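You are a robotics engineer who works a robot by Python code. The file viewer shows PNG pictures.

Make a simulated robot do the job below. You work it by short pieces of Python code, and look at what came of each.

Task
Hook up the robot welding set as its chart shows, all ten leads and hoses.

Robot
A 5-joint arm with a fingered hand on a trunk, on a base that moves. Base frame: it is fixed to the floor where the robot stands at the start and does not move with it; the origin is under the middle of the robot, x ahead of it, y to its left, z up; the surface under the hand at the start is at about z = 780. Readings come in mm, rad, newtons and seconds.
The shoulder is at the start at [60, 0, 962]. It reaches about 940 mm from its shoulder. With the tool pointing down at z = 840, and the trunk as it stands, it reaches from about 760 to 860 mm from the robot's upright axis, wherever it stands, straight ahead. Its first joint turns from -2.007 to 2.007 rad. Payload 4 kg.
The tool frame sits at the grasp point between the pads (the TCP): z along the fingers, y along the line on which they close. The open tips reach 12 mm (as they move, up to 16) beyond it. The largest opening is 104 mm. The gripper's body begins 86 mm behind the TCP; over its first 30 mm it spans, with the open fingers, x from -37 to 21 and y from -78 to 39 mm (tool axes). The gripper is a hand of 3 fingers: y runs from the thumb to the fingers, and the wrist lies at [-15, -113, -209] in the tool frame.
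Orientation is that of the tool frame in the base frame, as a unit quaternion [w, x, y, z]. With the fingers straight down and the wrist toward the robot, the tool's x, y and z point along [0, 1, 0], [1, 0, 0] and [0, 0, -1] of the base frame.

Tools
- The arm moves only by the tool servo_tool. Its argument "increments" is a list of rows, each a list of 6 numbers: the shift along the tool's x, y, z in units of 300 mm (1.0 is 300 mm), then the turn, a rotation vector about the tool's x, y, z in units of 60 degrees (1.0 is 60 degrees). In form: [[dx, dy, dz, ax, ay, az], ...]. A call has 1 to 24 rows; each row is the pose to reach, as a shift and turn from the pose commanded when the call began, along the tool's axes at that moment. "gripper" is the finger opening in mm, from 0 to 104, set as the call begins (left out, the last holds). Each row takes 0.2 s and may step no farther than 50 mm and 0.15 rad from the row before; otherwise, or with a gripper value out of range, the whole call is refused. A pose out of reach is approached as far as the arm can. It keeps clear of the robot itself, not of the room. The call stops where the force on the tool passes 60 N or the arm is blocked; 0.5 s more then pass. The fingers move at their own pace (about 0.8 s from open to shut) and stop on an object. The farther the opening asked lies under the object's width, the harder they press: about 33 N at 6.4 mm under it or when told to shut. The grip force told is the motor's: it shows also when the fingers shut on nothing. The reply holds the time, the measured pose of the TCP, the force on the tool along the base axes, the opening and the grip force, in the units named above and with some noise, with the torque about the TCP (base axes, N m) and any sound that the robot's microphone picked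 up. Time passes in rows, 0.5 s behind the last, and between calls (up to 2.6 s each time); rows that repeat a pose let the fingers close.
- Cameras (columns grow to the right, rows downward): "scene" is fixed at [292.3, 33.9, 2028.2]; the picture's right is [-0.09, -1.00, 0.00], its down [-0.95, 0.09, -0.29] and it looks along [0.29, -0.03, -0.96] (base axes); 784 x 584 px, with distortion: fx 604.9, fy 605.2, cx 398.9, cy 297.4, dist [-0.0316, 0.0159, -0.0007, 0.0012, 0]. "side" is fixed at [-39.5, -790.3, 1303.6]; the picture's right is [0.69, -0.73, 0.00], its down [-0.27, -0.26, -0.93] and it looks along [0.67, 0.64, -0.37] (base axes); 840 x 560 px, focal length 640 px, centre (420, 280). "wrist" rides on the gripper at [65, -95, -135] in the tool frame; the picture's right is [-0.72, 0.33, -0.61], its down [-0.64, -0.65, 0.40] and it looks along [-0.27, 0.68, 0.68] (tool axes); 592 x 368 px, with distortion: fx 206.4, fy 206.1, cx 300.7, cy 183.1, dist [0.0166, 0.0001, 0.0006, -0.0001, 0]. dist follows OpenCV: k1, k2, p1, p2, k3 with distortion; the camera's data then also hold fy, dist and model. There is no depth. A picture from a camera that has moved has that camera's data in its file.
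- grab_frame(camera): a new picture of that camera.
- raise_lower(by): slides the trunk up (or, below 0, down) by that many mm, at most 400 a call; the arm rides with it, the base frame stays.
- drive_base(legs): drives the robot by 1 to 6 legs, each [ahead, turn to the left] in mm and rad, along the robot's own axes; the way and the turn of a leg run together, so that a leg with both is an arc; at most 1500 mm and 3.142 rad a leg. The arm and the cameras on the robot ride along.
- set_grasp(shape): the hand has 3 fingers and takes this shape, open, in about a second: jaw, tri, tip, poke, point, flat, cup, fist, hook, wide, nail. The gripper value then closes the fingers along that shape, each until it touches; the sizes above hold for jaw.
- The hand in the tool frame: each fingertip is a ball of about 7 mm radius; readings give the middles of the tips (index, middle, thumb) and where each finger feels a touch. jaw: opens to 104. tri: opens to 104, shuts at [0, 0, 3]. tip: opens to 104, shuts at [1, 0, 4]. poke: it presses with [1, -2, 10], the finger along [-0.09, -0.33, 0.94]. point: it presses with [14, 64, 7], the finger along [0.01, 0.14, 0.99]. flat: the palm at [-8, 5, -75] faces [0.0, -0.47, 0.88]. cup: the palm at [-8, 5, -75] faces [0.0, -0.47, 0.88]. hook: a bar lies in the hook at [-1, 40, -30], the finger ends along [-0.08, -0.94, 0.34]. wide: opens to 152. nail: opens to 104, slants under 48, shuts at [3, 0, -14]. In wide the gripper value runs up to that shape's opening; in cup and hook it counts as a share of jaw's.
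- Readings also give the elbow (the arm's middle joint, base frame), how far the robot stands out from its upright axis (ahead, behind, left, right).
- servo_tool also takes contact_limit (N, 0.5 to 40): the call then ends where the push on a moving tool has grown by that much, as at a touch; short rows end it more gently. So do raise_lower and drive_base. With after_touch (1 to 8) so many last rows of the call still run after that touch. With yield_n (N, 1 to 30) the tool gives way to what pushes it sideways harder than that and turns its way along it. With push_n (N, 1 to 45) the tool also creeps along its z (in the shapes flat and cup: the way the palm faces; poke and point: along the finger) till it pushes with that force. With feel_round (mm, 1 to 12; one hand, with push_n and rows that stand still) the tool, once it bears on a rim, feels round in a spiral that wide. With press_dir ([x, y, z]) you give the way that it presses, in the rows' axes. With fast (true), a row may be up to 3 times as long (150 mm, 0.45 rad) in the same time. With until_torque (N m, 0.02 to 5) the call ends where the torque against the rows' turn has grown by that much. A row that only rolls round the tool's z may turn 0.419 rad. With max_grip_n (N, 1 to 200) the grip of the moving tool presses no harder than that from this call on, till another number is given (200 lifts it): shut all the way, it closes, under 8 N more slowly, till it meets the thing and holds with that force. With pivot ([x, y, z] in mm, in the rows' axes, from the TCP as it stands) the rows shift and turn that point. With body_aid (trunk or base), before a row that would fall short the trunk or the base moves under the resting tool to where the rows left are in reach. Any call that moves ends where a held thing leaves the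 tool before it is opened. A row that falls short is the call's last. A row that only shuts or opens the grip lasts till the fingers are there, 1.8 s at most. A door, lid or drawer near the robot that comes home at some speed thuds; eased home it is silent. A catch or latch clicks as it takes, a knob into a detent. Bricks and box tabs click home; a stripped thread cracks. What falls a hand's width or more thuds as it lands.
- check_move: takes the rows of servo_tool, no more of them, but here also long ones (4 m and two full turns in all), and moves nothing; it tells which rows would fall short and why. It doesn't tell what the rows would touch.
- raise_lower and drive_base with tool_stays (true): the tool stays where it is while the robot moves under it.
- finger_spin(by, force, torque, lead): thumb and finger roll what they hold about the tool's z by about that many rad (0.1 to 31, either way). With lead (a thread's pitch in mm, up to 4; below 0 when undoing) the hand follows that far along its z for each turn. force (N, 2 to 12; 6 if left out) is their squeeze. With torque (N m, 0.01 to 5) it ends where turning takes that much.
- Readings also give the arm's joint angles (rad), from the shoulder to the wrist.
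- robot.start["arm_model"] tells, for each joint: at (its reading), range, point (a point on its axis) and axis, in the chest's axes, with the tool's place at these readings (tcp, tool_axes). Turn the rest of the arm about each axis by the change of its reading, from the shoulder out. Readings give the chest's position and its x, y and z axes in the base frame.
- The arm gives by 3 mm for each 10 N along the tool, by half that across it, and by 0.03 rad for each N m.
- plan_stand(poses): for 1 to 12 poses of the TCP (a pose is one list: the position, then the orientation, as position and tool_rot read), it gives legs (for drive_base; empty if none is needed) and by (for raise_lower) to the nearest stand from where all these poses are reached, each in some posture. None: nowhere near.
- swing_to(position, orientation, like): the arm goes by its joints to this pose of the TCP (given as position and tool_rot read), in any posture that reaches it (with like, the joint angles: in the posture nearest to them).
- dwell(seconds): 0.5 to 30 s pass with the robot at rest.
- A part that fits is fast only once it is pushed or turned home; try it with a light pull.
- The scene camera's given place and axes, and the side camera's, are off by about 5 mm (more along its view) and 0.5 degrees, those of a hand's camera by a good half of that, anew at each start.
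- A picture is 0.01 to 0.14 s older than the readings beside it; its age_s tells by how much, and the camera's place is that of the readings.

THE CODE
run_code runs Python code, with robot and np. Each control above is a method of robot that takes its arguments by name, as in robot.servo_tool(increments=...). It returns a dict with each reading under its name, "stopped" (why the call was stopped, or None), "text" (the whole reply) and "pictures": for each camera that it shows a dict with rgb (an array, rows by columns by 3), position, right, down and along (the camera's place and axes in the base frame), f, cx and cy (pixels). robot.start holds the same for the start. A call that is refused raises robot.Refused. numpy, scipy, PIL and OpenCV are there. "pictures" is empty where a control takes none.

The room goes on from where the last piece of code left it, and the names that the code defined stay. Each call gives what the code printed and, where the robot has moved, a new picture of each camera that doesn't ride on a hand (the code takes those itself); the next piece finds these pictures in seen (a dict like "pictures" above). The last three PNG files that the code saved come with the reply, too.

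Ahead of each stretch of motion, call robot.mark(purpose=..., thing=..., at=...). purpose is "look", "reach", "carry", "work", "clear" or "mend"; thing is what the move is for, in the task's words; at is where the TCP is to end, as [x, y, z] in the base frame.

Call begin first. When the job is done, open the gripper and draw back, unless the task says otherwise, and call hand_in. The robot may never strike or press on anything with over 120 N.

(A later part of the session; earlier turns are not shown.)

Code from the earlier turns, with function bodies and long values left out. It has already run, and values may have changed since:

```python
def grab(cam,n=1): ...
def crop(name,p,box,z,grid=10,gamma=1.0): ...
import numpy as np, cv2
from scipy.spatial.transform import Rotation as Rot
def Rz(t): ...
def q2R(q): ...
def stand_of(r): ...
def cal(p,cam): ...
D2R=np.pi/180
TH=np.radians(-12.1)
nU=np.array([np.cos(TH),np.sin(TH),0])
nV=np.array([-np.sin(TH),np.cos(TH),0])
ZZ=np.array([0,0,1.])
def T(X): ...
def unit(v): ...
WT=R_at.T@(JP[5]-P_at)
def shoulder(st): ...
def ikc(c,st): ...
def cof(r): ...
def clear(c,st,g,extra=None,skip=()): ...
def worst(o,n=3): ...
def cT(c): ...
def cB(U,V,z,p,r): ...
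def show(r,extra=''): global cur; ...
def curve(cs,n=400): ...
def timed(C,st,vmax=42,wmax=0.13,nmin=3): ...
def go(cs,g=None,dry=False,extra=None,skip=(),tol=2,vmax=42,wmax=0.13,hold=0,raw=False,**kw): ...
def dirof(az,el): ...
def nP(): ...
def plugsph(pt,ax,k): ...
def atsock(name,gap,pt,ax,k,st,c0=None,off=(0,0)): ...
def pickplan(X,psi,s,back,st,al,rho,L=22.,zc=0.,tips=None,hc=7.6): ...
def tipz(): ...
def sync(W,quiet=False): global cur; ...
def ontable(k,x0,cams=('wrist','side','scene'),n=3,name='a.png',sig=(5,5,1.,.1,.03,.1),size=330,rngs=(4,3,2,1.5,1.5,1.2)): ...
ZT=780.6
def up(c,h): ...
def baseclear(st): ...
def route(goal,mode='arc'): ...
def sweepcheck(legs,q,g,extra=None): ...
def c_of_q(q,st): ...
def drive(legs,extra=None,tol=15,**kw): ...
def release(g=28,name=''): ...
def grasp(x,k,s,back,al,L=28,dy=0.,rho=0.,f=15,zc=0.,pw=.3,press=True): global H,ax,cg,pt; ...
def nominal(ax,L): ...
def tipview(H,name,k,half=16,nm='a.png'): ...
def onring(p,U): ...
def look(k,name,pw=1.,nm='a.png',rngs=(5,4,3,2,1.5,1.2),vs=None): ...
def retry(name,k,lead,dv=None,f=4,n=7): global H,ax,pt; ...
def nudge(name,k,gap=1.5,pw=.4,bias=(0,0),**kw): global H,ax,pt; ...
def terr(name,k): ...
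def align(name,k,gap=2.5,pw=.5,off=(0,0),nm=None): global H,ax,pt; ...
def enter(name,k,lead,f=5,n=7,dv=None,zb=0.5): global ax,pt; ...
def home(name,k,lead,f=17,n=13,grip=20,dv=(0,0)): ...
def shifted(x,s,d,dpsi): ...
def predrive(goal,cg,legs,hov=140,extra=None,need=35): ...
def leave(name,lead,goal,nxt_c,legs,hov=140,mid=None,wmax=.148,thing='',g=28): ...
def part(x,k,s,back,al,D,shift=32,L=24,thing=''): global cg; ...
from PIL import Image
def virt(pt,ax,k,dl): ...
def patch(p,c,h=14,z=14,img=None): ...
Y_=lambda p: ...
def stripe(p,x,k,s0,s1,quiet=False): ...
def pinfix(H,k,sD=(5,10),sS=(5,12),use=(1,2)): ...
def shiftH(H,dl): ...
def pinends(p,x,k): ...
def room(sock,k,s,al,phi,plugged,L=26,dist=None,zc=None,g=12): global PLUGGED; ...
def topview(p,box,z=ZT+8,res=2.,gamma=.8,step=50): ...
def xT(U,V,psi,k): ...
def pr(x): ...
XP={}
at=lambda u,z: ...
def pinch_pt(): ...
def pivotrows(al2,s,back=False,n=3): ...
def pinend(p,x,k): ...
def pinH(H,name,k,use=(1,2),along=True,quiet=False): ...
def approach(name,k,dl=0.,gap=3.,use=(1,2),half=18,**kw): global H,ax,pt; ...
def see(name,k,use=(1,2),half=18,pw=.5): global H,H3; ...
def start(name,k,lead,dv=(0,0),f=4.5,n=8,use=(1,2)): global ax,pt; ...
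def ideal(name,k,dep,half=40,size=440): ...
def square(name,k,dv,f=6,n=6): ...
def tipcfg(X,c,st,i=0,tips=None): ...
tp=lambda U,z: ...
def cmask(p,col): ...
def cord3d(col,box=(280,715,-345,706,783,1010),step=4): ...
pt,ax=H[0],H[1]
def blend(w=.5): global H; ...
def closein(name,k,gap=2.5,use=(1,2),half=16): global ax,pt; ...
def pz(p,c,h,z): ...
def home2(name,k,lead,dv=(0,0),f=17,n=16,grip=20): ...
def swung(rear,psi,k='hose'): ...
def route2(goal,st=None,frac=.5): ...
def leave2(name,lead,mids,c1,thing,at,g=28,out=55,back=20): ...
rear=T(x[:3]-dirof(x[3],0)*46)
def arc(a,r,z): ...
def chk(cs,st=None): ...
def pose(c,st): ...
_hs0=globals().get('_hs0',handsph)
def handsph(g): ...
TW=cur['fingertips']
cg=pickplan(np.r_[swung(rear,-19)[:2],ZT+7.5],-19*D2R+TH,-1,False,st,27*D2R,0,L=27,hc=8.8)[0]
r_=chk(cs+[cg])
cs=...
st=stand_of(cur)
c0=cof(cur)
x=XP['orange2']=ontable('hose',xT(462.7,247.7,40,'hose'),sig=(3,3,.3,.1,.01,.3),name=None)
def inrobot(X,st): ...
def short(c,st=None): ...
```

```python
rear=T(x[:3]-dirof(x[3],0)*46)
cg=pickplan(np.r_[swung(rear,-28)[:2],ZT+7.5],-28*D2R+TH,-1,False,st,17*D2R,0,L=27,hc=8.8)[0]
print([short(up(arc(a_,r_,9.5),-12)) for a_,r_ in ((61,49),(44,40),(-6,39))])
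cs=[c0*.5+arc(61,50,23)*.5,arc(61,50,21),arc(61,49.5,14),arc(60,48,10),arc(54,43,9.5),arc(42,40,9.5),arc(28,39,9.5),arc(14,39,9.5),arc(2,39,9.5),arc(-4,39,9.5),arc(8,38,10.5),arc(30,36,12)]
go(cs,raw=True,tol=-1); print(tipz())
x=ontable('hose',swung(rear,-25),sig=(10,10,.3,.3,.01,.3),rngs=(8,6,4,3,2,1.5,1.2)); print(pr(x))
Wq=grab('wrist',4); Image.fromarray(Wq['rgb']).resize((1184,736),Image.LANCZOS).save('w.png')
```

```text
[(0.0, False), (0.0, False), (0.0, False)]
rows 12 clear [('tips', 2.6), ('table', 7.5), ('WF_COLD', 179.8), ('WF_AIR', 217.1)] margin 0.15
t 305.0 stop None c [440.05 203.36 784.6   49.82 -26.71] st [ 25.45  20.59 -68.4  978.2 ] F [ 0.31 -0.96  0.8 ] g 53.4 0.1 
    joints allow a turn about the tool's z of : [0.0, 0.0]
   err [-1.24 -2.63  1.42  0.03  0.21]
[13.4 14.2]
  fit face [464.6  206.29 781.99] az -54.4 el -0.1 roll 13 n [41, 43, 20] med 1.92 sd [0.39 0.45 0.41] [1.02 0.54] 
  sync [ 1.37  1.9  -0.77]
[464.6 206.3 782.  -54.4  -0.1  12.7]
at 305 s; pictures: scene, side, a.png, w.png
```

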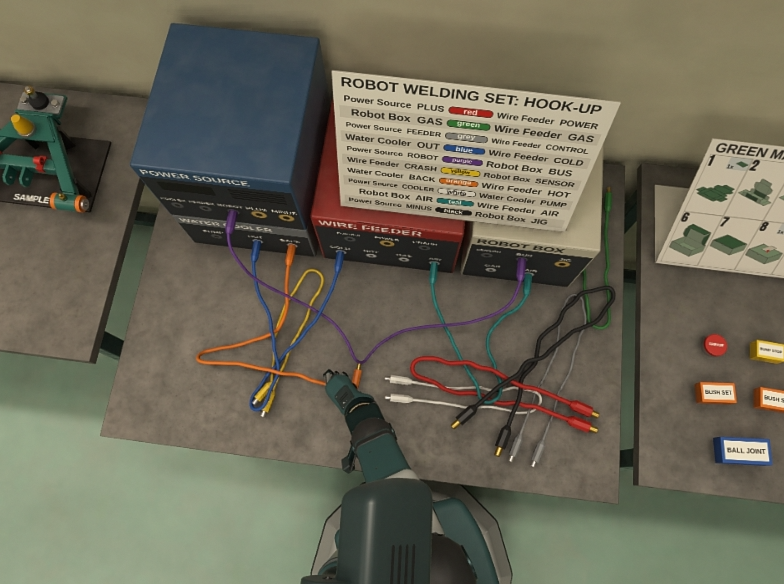

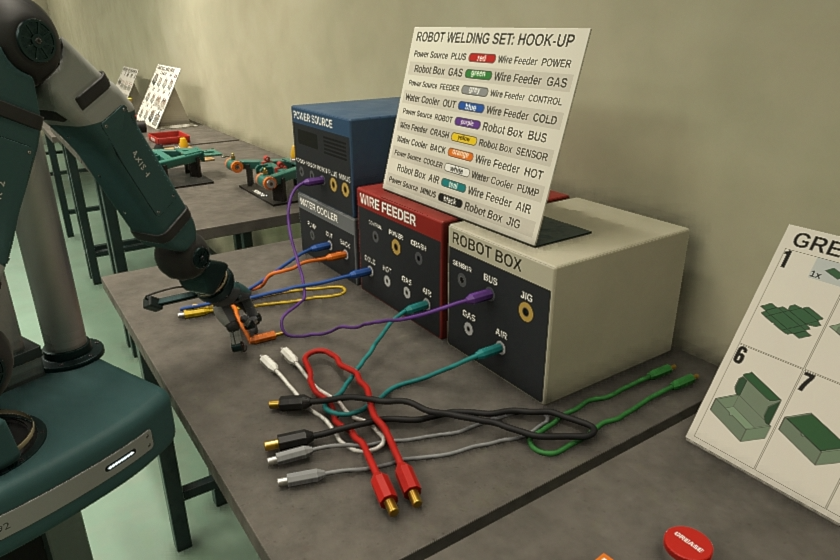

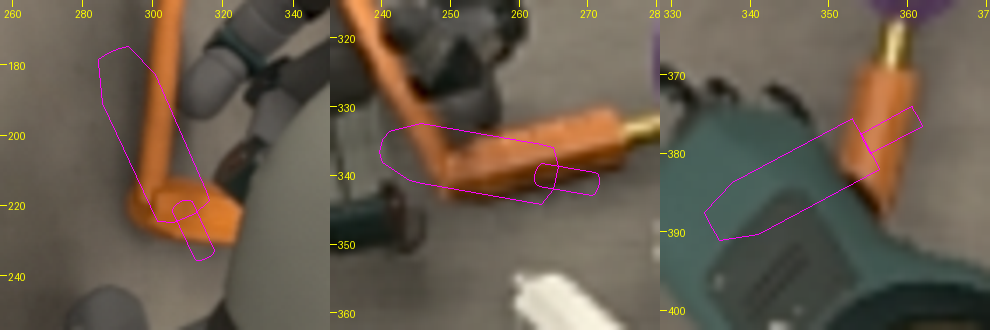

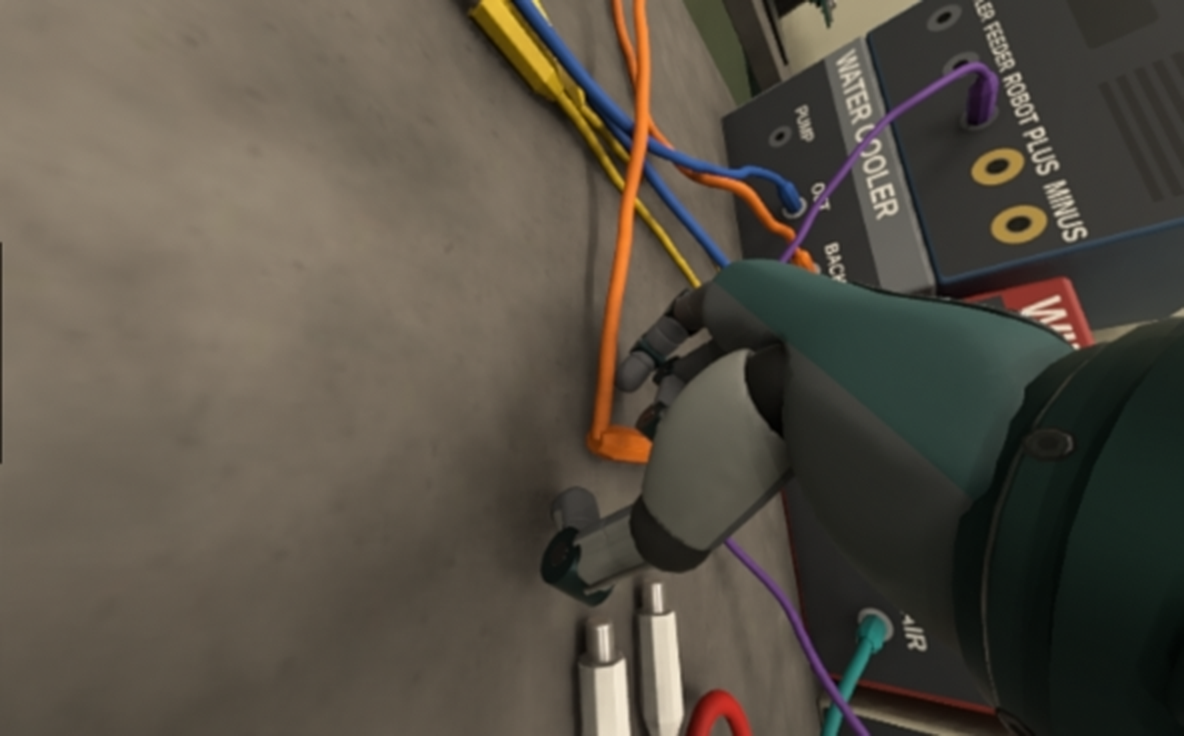

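```python
x=ontable('hose',xT(483,202,0,'hose'),sig=(5,5,.3,.15,.01,.3),name='b.png'); print(pr(x))
st=stand_of(cur); c0=cof(cur); TW=cur['fingertips']; d_=dirof(x[3],0); l_=np.cross(ZZ,d_); B_=x[:3]-d_*39; B_[2]=ZT
th=lambda f,y,z:tipcfg(B_+d_*f+l_*y+ZZ*z,c0,st,2)
cs=[th(-8,-24,12),th(0,-20,10),th(0,-13,9.7),th(0.5,-7,9.7),th(1.5,-1.5,9.7),th(2,1,9.7),th(2,-5,10.5)]
print([short(up(c_,-10)) for c_ in cs[4:6]])
robot.mark(purpose='work',thing='orange plug turned away from its hose',at=cs[5][:3].tolist())
go(cs,raw=True,tol=-1); print(tipz())
xg=x.copy(); xg[3]-=22*D2R; xg[:3]=x[:3]-d_*8+dirof(xg[3],0)*8
x=ontable('hose',xg,sig=(8,8,.3,.25,.01,.3),rngs=(6,4,3,2,1.5,1.2)); print(pr(x))
```

```text
fit face [483.31 202.4  789.07] az -4.2 el 1.1 roll -4 n [24, 75, 42] med 0.77 sd [0.28 0.19 0.18] [0.4  0.44] 
  sync [0. 0. 0.]
[483.3 202.4 789.1  -4.2   1.1  -4.2]
[(0.0, False), (0.0, False)]
rows 7 clear [('tips', 2.0), ('table', 6.9), ('WF_COLD', 152.9), ('WC_BACK', 190.7)] margin 0.19
t 306.7 stop None c [468.98 227.26 782.4   49.61 -26.95] st [ 25.33  20.67 -68.4  978.2 ] F [-0.5   0.91  0.6 ] g 53.4 0.0 
    joints allow a turn about the tool's z of : [0.0, 0.0]
   err [-0.22  0.54  1.53 -0.3  -0.24]
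[11.31 11.88]
  fit face [487.91 211.04 789.3 ] az -7.7 el 1.0 roll -1 n [25, 57, 32] med 0.74 sd [0.22 0.18 0.16] [0.39 0.42] 
  sync [ 0.29  0.43 -0.21]
[487.9 211.  789.3  -7.7   1.   -0.9]
at 307 s; pictures: scene, side, b.png, a.png
```

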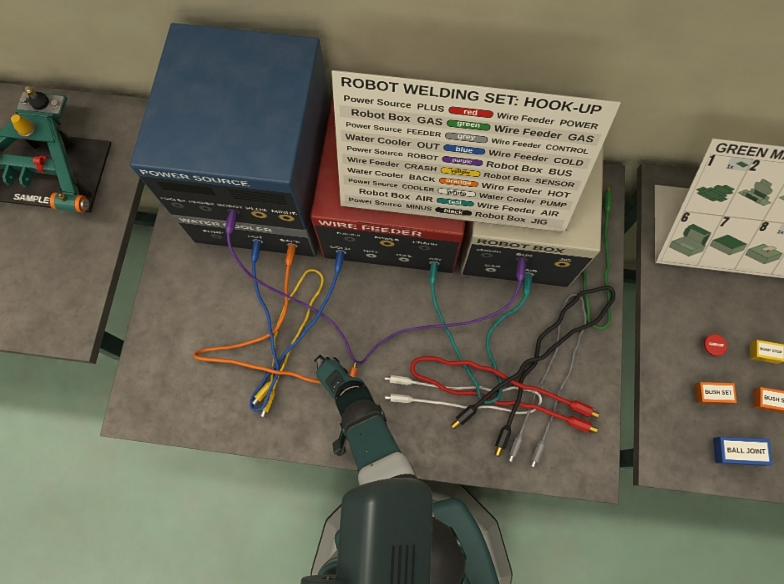

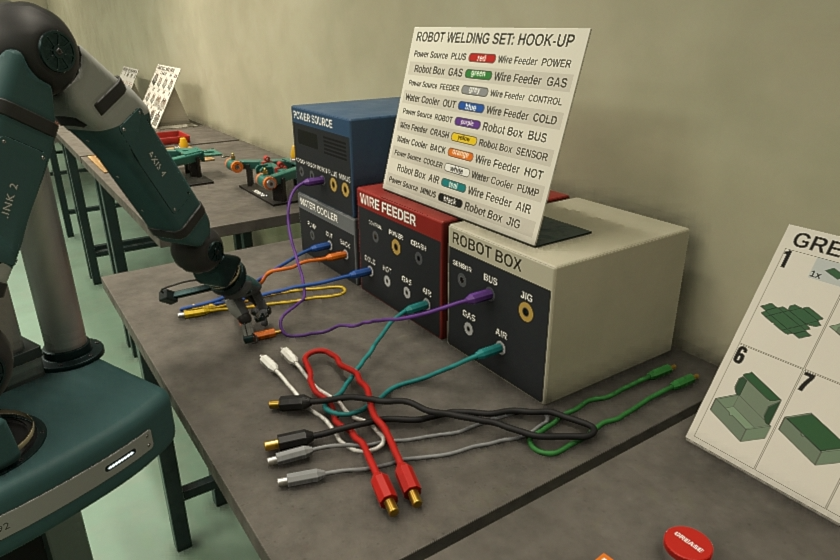

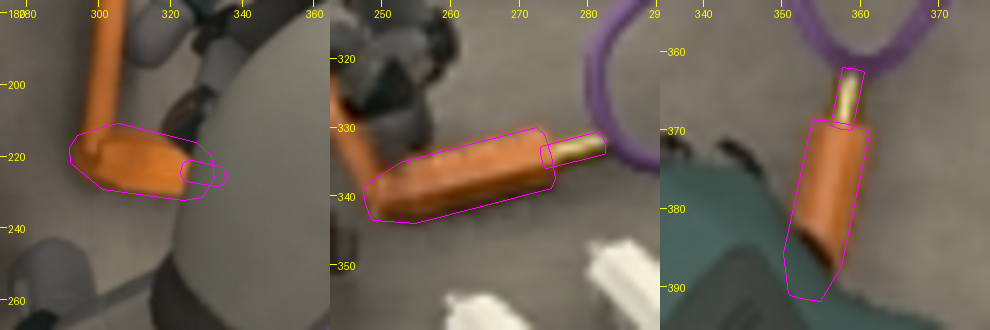

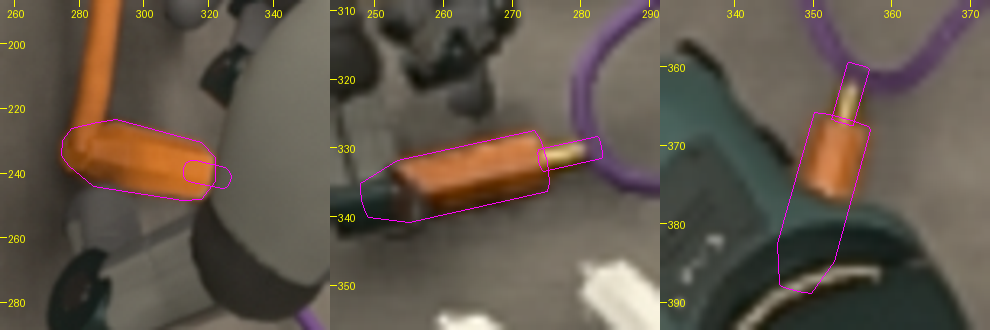

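```python
x[4]=0; st=stand_of(cur)
for al_ in (25,30,35,40):
    cq,e_=pickplan(np.r_[x[:2],ZT+7.5],x[3],-1,False,st,al_*D2R,0,L=26,hc=8.8)[:2]; Rc=ikc(cq,st)[1]
    print(al_,'mis %.0f'%np.degrees(e_),[short(up(cq,h_)) for h_ in (0,-12,-25)],inrobot(cq[:3]+Rc@[70,-110,-150],st).round(0),worst(clear(cq,st,28)[0],2))
# platform outline
Sc=cal(grab('scene',4),'scene'); Dc=cal(grab('side',4),'side'); crop('a.png',Dc,(0,280,220,560),4,20,.8)
```

```text
25 mis -22 [(0.0, False), (0.0, False), (0.0, False)] [-43. 317. -95.] [('tips', 1.8), ('table', 2.6)]
30 mis -17 [(0.0, False), (0.0, False), (0.0, False)] [ -35.  311. -106.] [('tips', 1.8), ('table', 2.5)]
35 mis -13 [(0.0, False), (0.0, False), (0.0, False)] [ -28.  305. -117.] [('tips', 1.8), ('table', 2.4)]
40 mis -9 [(0.0, False), (0.0, False), (0.0, False)] [ -21.  300. -129.] [('tips', 1.8), ('table', 2.3)]
at 307 s; pictures: scene, side, a.png
```

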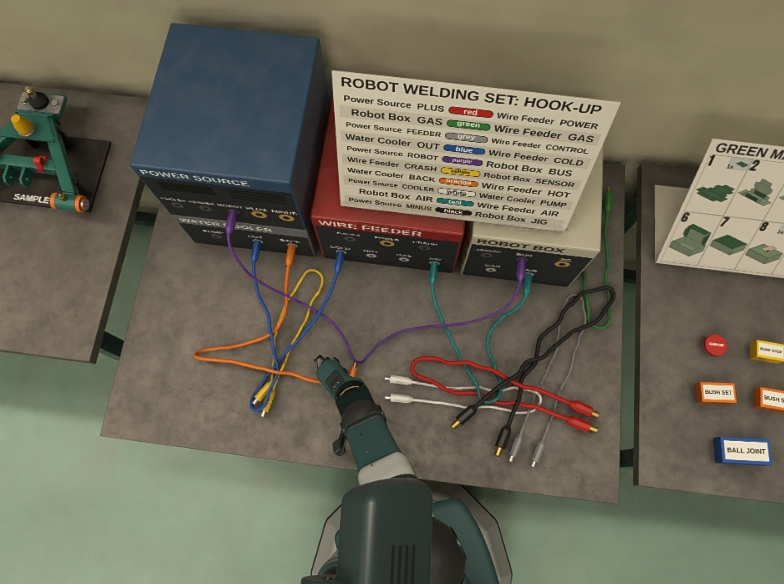

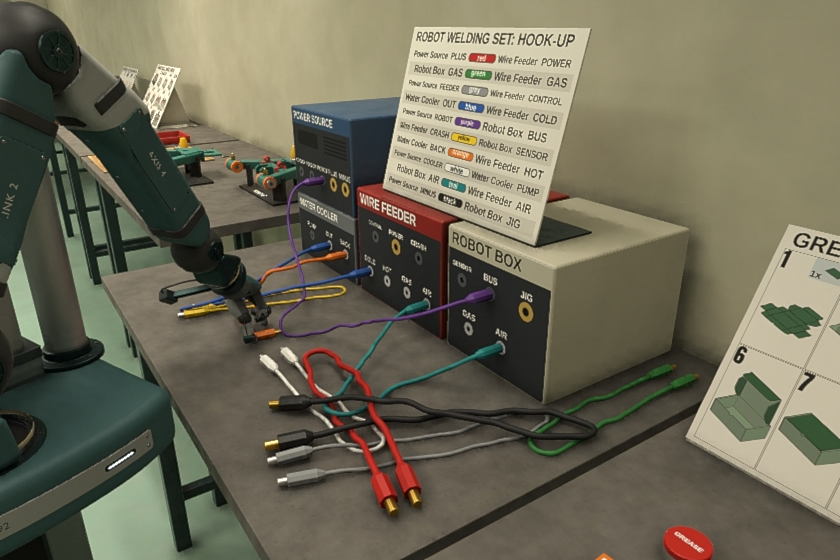

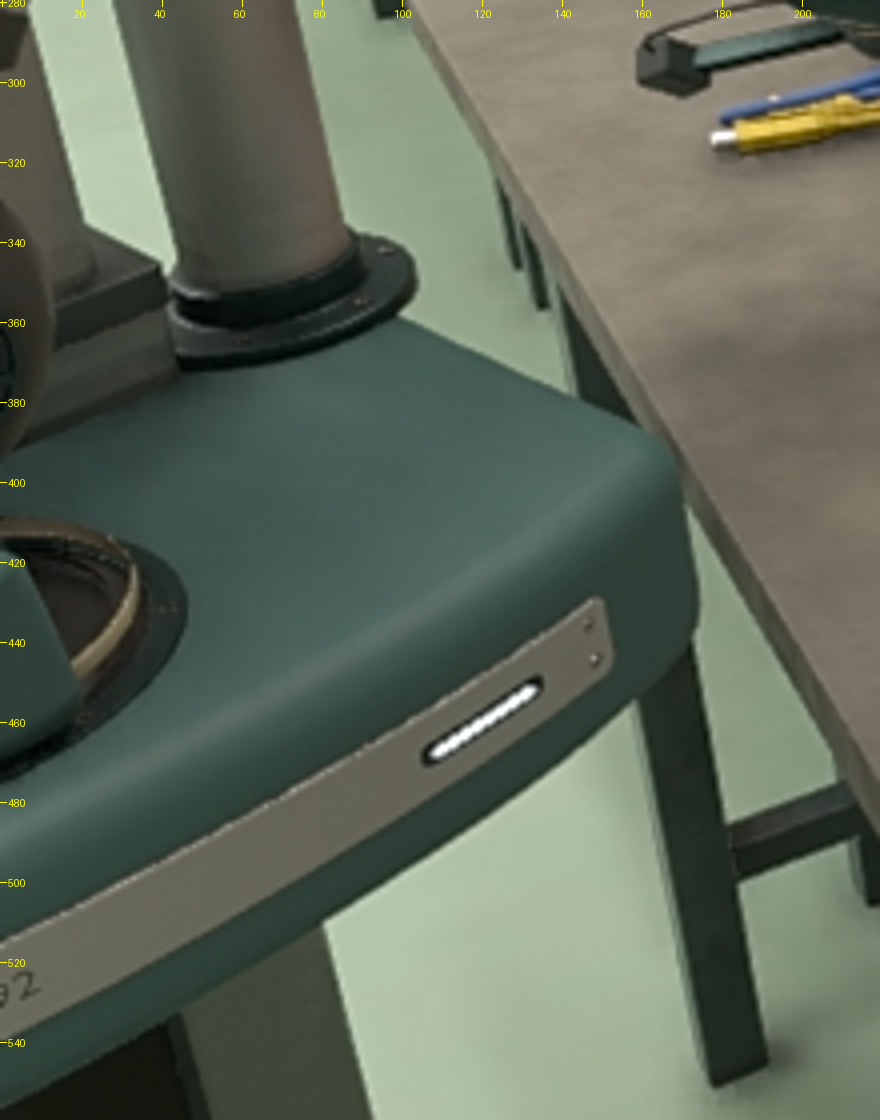

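```python
def shut(f=18):
    for i_ in range(2):
        show(robot.servo_tool(increments=[[0]*6],gripper=0,max_grip_n=f))
        if cur['finger_force']>2: break
    t=np.array(cur['fingertips']); print(cur['fingertips'],tipz())
    return t[0,1]-t[2,1]>19 and cur['finger_force']>2
c0=cof(cur); cg=pickplan(np.r_[x[:2],ZT+7.5],x[3],-1,False,st,40*D2R,0,L=26,hc=8.8)[0]
robot.mark(purpose='reach',thing='orange hose plug',at=cg[:3].tolist())
c1=up(cg,17)
go([c0*.8+c1*.2+np.r_[0,0,7,0,0],c0*.55+c1*.45+np.r_[0,0,9,0,0]],raw=True,tol=-1)
go([c0*.3+c1*.7+np.r_[0,0,6,0,0],c0*.08+c1*.92+np.r_[0,0,3,0,0],c1],raw=True,g=28,tol=-1); print(tipz())
x=ontable('hose',x,sig=(3,3,.3,.1,.01,.3),name='b.png'); print(pr(x)); x[4]=0
ok=grasp(x,'hose',-1,False,40,L=26,dy=0,f=18); print(ok)
```

```text
rows 2 clear [('tips', 14.1), ('table', 18.1), ('WF_COLD', 156.1), ('WC_BACK', 195.9)] margin 0.20
t 308.1 stop None c [468.33 217.4  797.5   44.17 -38.79] st [ 25.33  20.67 -68.4  978.2 ] F [-0.01 -0.92  0.2 ] g 53.4 0.1 
    joints allow a turn about the tool's z of : [0.0, 0.0]
   err [-2.39 -3.05 -0.07 -0.19  0.55]
rows 3 clear [('tips', 18.8), ('table', 19.3), ('WF_COLD', 163.9), ('WC_BACK', 204.0)] margin 0.18
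t 309.2 stop None c [473.4  212.35 795.8   37.73 -54.85] st [ 25.33  20.67 -68.4  978.2 ] F [-0.02  0.1  -1.1 ] g 29.1 0.1 
    joints allow a turn about the tool's z of : [0.0, 0.0]
   err [ 0.91  0.76 -0.57  0.01 -0.5 ]
[24.19 25.36]
  fit face [487.99 210.46 788.92] az -5.8 el 0.9 roll 7 n [70, 52, 47] med 0.54 sd [0.23 0.17 0.17] [0.42 0.39] 
  sync [ 1.01 -0.05  0.22]
[488.  210.5 788.9  -5.8   0.9   6.9]
mis -11.4
rows 4 clear [('tips', 4.3), ('table', 4.8), ('WF_COLD', 170.1), ('WC_BACK', 211.0)] margin 0.18
t 310.4 stop None c [471.95 209.59 781.7   38.09 -54.12] st [ 25.43  20.69 -68.4  978.2 ] F [-0.65  0.17  0.2 ] g 27.9 0.0 
    joints allow a turn about the tool's z of : [0.0, 0.0]
   err [-0.51 -0.55 -0.17  0.37  0.23]
t 311.4 stop None c [472.28 211.4  777.8   37.97 -53.97] st [ 25.33  20.67 -68.4  978.2 ] F [-0.17  0.78  1.7 ] g 28.0 0.2 
    mean force : [-0.25, 0.06, 0.32]
    touch : [[5.4, 18.8, -5.7], None, None]
    joints allow a turn about the tool's z of : [0.0, 0.0]
tips at [5.29 6.93]
t 312.3 stop None c [472.08 211.86 778.3   37.88 -53.8 ] st [ 25.13  20.63 -68.4  978.2 ] F [-1.08  1.2   3.8 ] g 13.9 6.4 
    mean force : [0.61, 0.24, 2.57]
    touch : [[5.1, 8.2, -7.6], None, [4.1, -8.8, -14.9]]
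    joints allow a turn about the tool's z of : [0.0, 0.0]
[[2.8, 12.3, -13.3], [-8.9, -3.8, -47.1], [2.4, -16.1, -15.3]] [6.24 7.92]
  fit face [488.51 210.98 789.3 ] az -7.0 el 1.7 roll 2 n [49, 52, 45] med 0.68 sd [0.2  0.2  0.18] [0.46 0.39] 
  in hand [-19.92   2.96   2.53] [-0.777, 0.181, 0.603] offset y,out [-0.34 -0.5 ] L 28.5
True
at 312 s; pictures: scene, side, b.png, a.png
```

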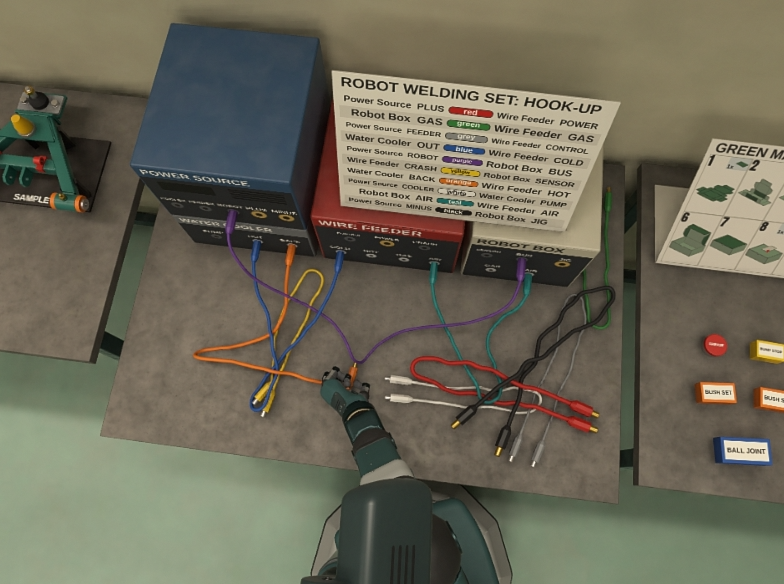

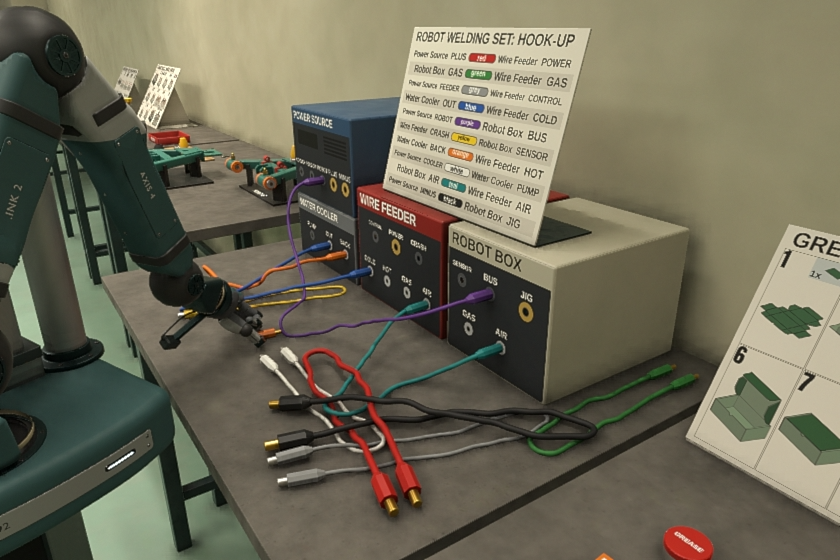

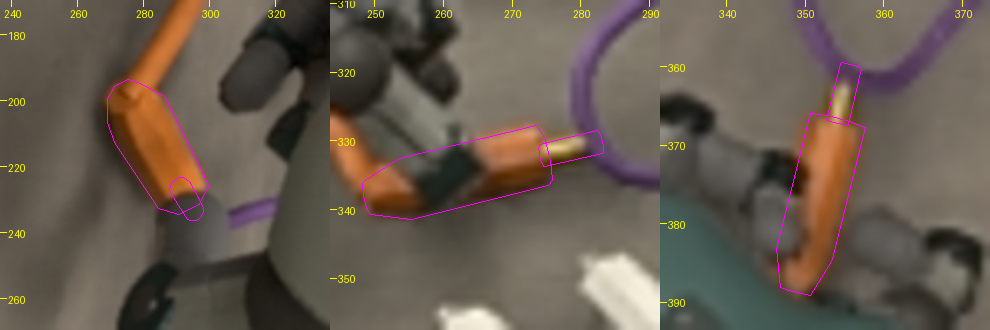

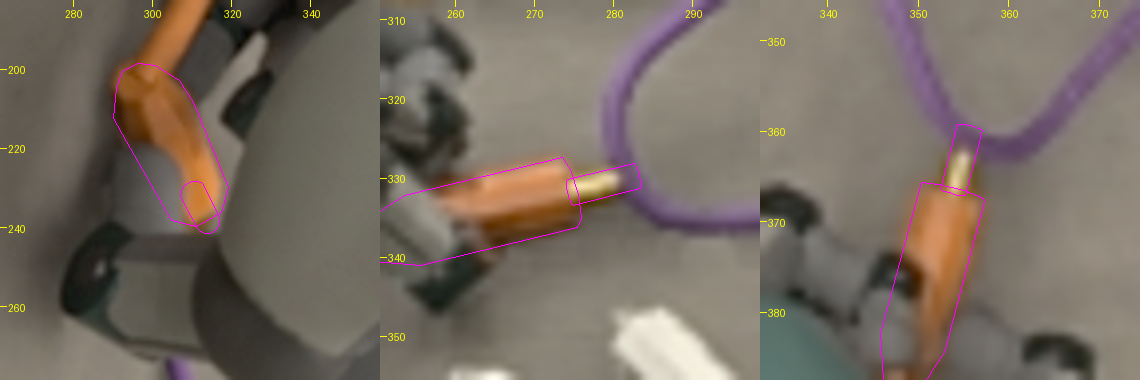

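```python
st=stand_of(cur); c0=cof(cur)
cp=atsock('WF_HOT',10,pt,ax,'hose',st); ci=atsock('WF_HOT',-16,pt,ax,'hose',st,c0=cp); print(cT(cp),ikc(ci,st)[2],worst(clear(ci,st,12,skip=('WF_HOT',))[0],3))
robot.mark(purpose='carry',thing='orange hose plug to Wire Feeder HOT',at=cp[:3].tolist())
pre=[c0+np.r_[ZZ*z_-nU*u_,0,0] for z_,u_ in ((3,0),(8,2),(17,5))]
ws=[cB(472,205,850,41,-58),cB(560,175,915,47,-72),cp+np.r_[-nP()*35+ZZ*50-nV*25,0,0],cp+np.r_[-nP()*10+ZZ*8-nV*4,0,0],cp]
Cc=timed(curve([pre[-1]]+ws),st,30,.11)
go(pre+list(Cc),raw=True,extra=plugsph(pt,ax,'hose'),tol=-1.5,skip=('WF_HOT',)); print(cur['fingertips'])
H3=H=look('hose','WF_HOT',pw=.7)
```

```text
[678.91 201.63 826.28  49.95 -76.25] 566.6626527430091 [('WF_COLD', 0.2), ('WF', 7.6), ('table', 39.3)]
rows 16 clear [('WF_COLD', 1.1), ('table', 3.2), ('tips', 4.1), ('WF', 9.0)] margin 0.17
t 316.1 stop None c [679.13 201.13 825.7   49.62 -76.41] st [ 25.33  20.67 -68.4  978.2 ] F [ 0.12 -0.08  0.4 ] g 10.0 8.0 
    touch : [[0.4, 6.9, -12.4], None, [2.4, -8.1, -14.3]]
    joints allow a turn about the tool's z of : [0.0, 0.0]
   err [ 0.21 -0.5  -0.58 -0.32 -0.16]
[[2.4, 10.7, -14.1], [-8.0, -2.3, -58.3], [2.9, -14.3, -15.7]]
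  rings ['WF_GAS'] shift [-0.17 -0.55 -0.3 ] [-0.02 -0.03  0.02] res 0.04
  fit face [694.55 200.98 836.27] az -8.6 el 2.2 roll -19 n [51, 38, 37] med 0.65 sd [0.28 0.18 0.2 ] [0.44 0.46] 
  in hand [-17.59  -1.33   0.9 ] [-0.776, 0.033, 0.63] offset y,out [-0.39 -0.47] L 25.7
  tip-socket [-12.08  -6.23   0.94] ang [-8.38  2.21]
at 316 s; pictures: scene, side, a.png
```

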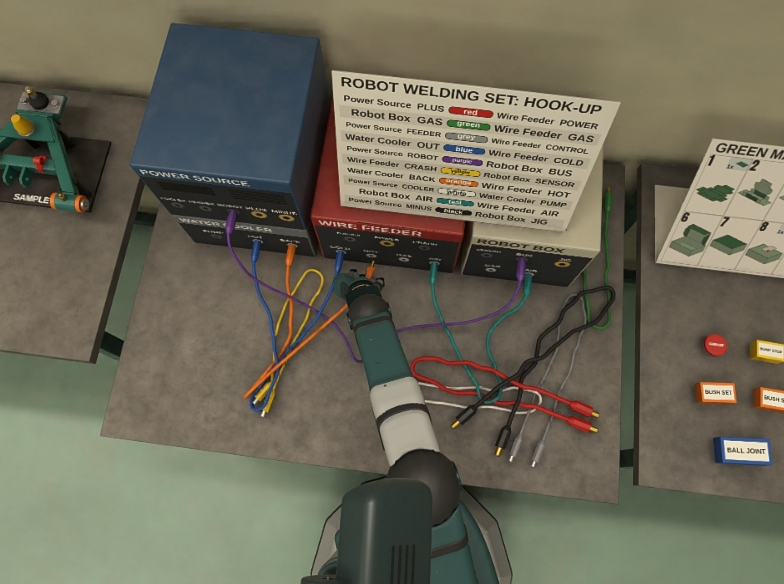

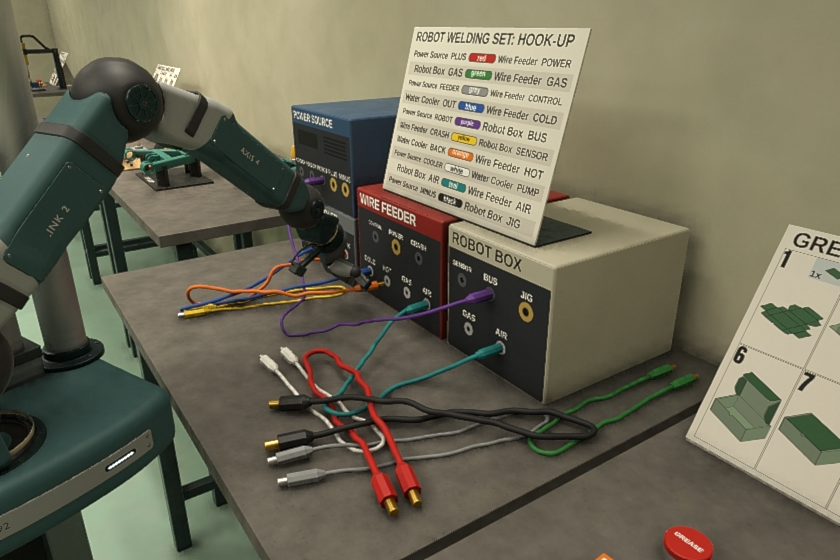

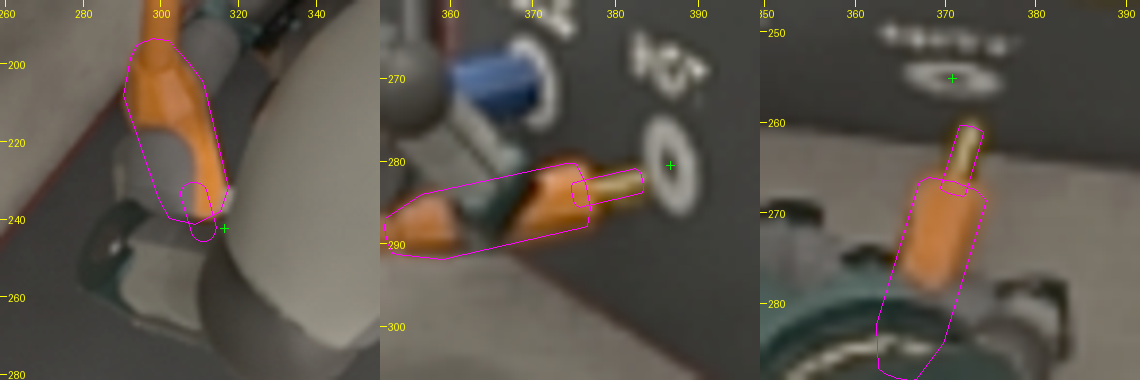

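```python
sync(H[3][0][0],True); H=pinH(H3,'WF_HOT','hose'); blend(.6); st=stand_of(cur)
ci=atsock('WF_HOT',-16,H[0],H[1],'hose',st,c0=cof(cur)); print(worst(clear(ci,st,12,skip=('WF_HOT',))[0],3))
approach('WF_HOT','hose',0,gap=3,half=16)
```

```text
stripe [-0.21 -0.11  0.03  0.18  0.19] th -65
  stripe [-0.03  0.1  -0.09 -0.15  0.22] th -8
  pin shift [-0.   -0.01 -0.01]
  pin total shift [ 0.55 -0.03 -1.2 ]
  tip-socket [-11.53  -6.26  -0.27] ang [-8.38  2.21]
[('WF_COLD', 2.6), ('WF', 10.1), ('table', 35.3)]
rows 5 clear [('WF_COLD', 2.2), ('WF', 29.1), ('table', 36.0), ('tips', 42.3)] margin 0.36
t 317.4 stop None c [688.07 201.41 826.7   55.68 -87.05] st [ 25.5   20.81 -68.4  978.2 ] F [-0.21  0.98  0.1 ] g 10.1 8.4 
    touch : [[0.8, 7.1, -11.8], None, [2.2, -9.1, -14.3]]
    joints allow a turn about the tool's z of : [0.175, -0.349]
   err [-0.9  -0.28  0.03  0.37 -0.3 ]
  rings ['WF_GAS'] shift [-0.31  0.52 -0.52] [0.05 0.   0.01] res 0.04
  fit face [702.82 206.52 834.46] az -0.1 el -0.5 roll -32 n [56, 35, 21] med 0.63 sd [0.38 0.19 0.25] [0.41 0.6 ] 
  in hand [-17.54  -1.16   1.1 ] [-0.775, 0.033, 0.632] offset y,out [-0.97 -0.54] L 25.6
  tip-socket [-3.65  1.7  -1.63] ang [ 0.12 -0.48]
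  stripe [ 0.29  0.07 -0.08 -0.13 -0.14] th -65
  stripe [-0.42 -0.1   0.03  0.15  0.17] th -5
  pin shift [-0.    0.04 -0.02]
  pin total shift [-0.01 -0.14 -1.03]
  tip-socket [-3.66  1.57 -2.66] ang [ 0.12 -0.48]
at 317 s; pictures: scene, side, a.png
```

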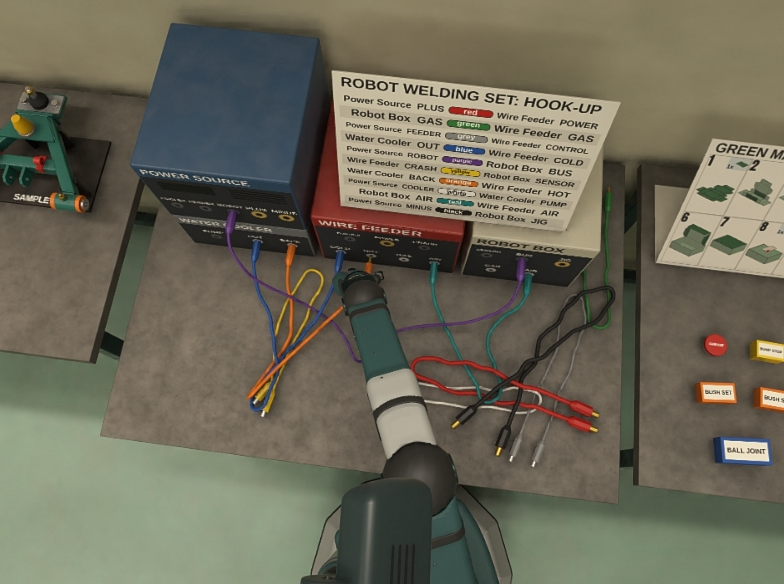

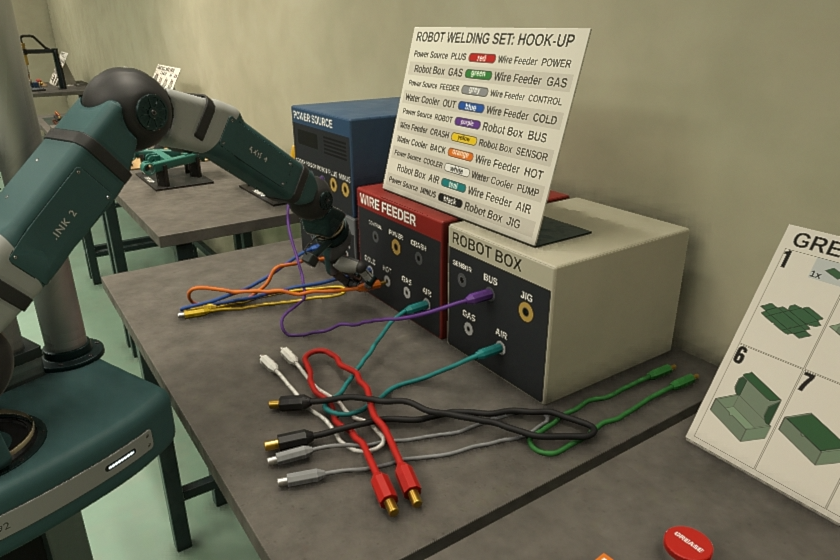

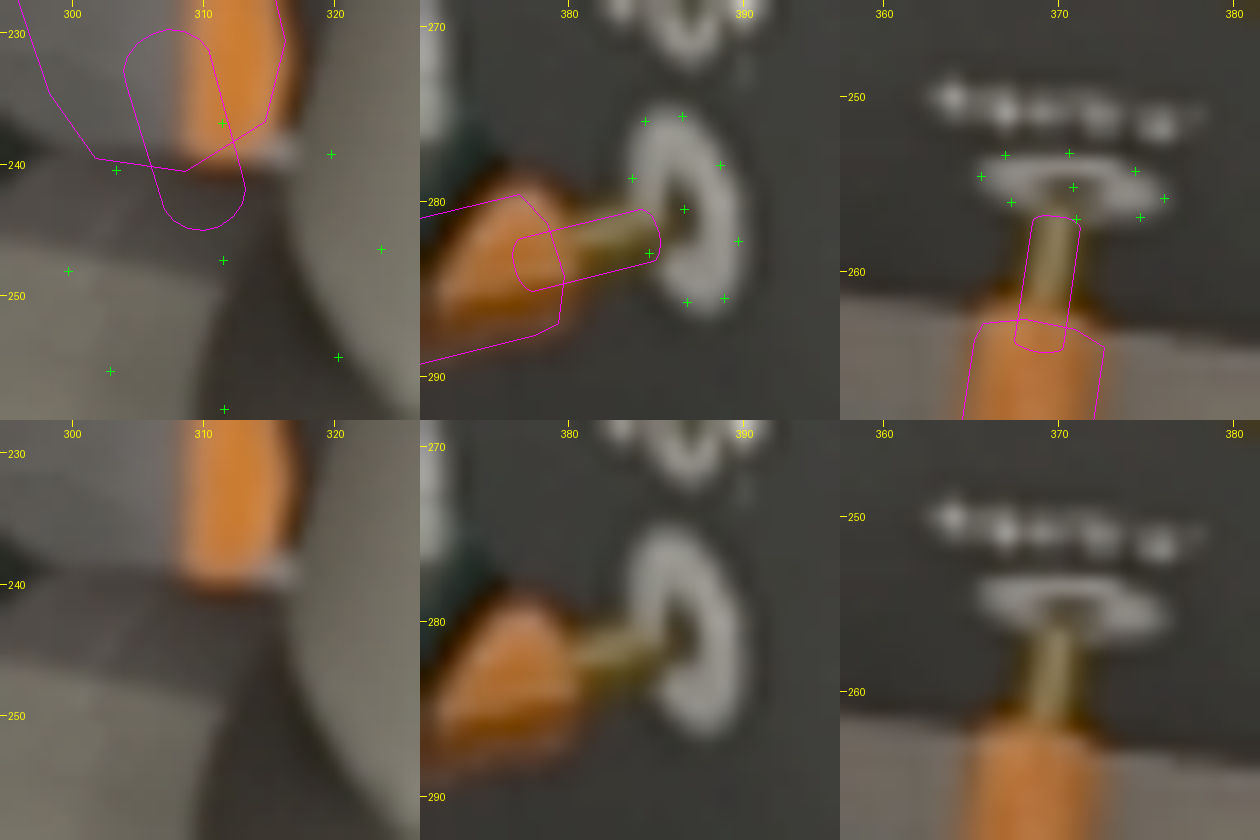

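```python
blend(.55); H=shiftH(H,nP()*1.5); e=terr('WF_HOT','hose'); print(e)
e=start('WF_HOT','hose','orange',dv=(-e[1],-e[2]),n=7,f=5); ideal('WF_HOT','hose',e[0])
```

```text
[-2.16  1.63 -2.2 ]
t 318.0 stop None c [686.9  200.65 829.1   55.63 -86.83] st [ 25.33  20.67 -68.4  978.2 ] F [-0.15 -0.24  0.2 ] g 10.1 8.0 
    touch : [[0.9, 6.4, -12.8], None, [2.1, -7.8, -14.1]]
    joints allow a turn about the tool's z of : [0.175, -0.349]
t 319.9 stop None c [694.39 201.02 829.3   55.65 -87.05] st [ 25.31  20.77 -68.4  978.2 ] F [-1.84  0.01  0.  ] g 10.0 15.4 
    mean force : [-0.67, 0.85, -0.41]
    touch : [[1.5, 6.2, -11.6], None, [2.5, -8.1, -13.8]]
    joints allow a turn about the tool's z of : [0.175, -0.349]
from [-2.16  1.63 -2.2 ] to [4.68 0.45 0.88] F -1.8
at 320 s; pictures: scene, side, a.png
```

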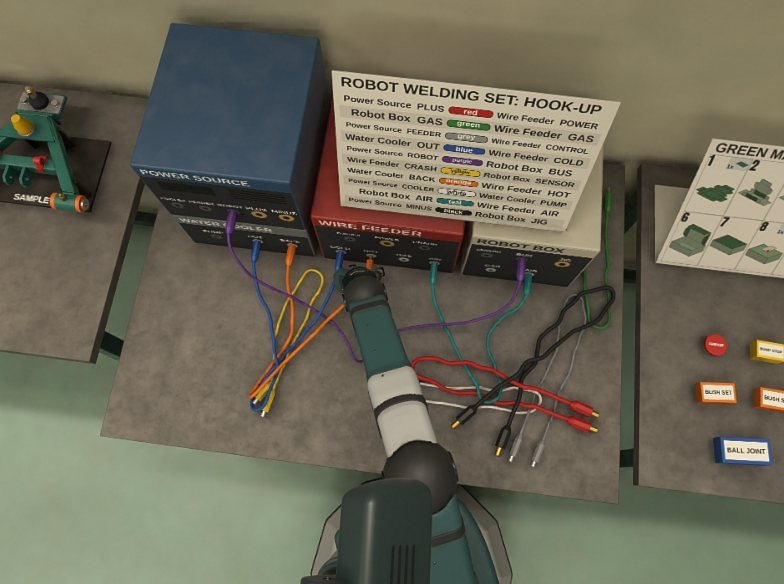

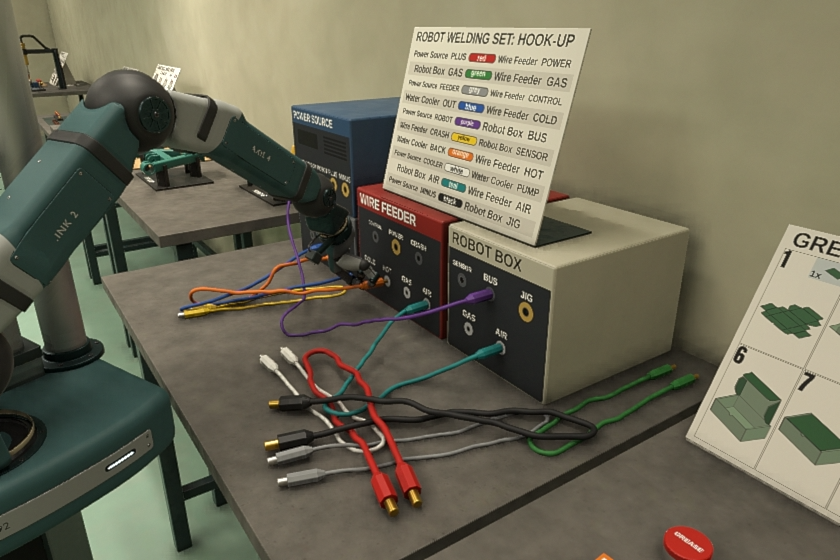

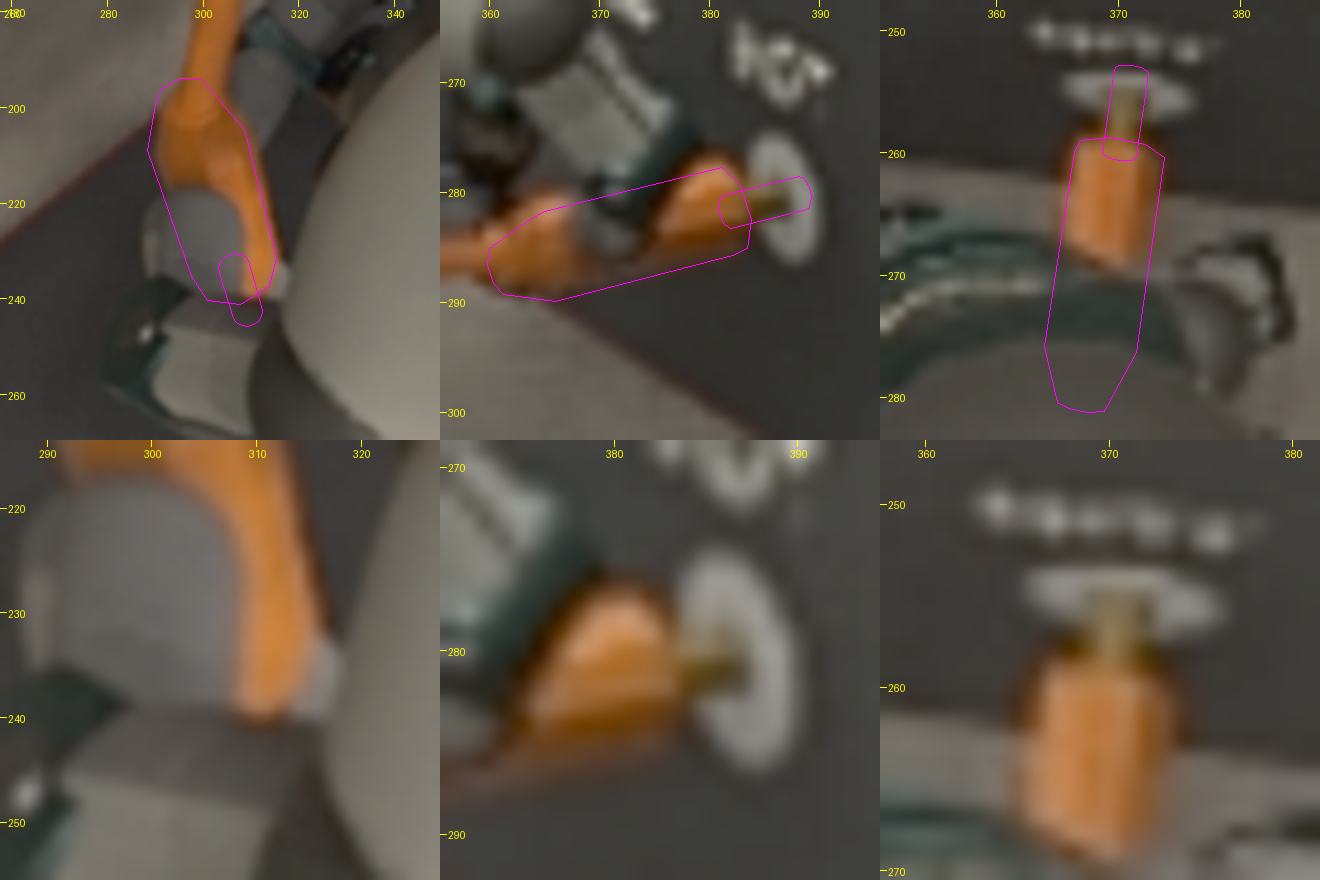

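```python
ok=home2('WF_HOT','hose','orange',dv=(-.3,-1.),n=15); print(ok); ideal('WF_HOT','hose',16)
Sc=cal(grab('scene',8),'scene'); Dc=cal(grab('side',8),'side'); topview(Sc,(280,760,-360,220),res=2).save('b.png')
crop('c.png',Dc,(240,330,620,530),4,20,.8)
```

```text
t 320.6 stop None c [696.96 200.96 830.2   55.59 -87.02] st [ 25.23  20.65 -68.4  978.2 ] F [-1.54  1.   -0.1 ] g 8.7 20.5 
    touch : [[0.8, 5.8, -10.0], None, [0.1, -9.1, -11.2]]
    out of reach, approached as far as the arm can : row 1 (row 1: the arm can't take that pose from this posture; short by 0.0 mm and 0.0 rad)
    joints allow a turn about the tool's z of : [0.175, -0.349]
depth [ 6.32 -0.66  3.3 ] [[4.2, 11.4, -14.2], [-8.0, -2.3, -58.3], [2.5, -13.7, -15.0]]
False
at 321 s; pictures: scene, side, a.png, b.png, c.png
```

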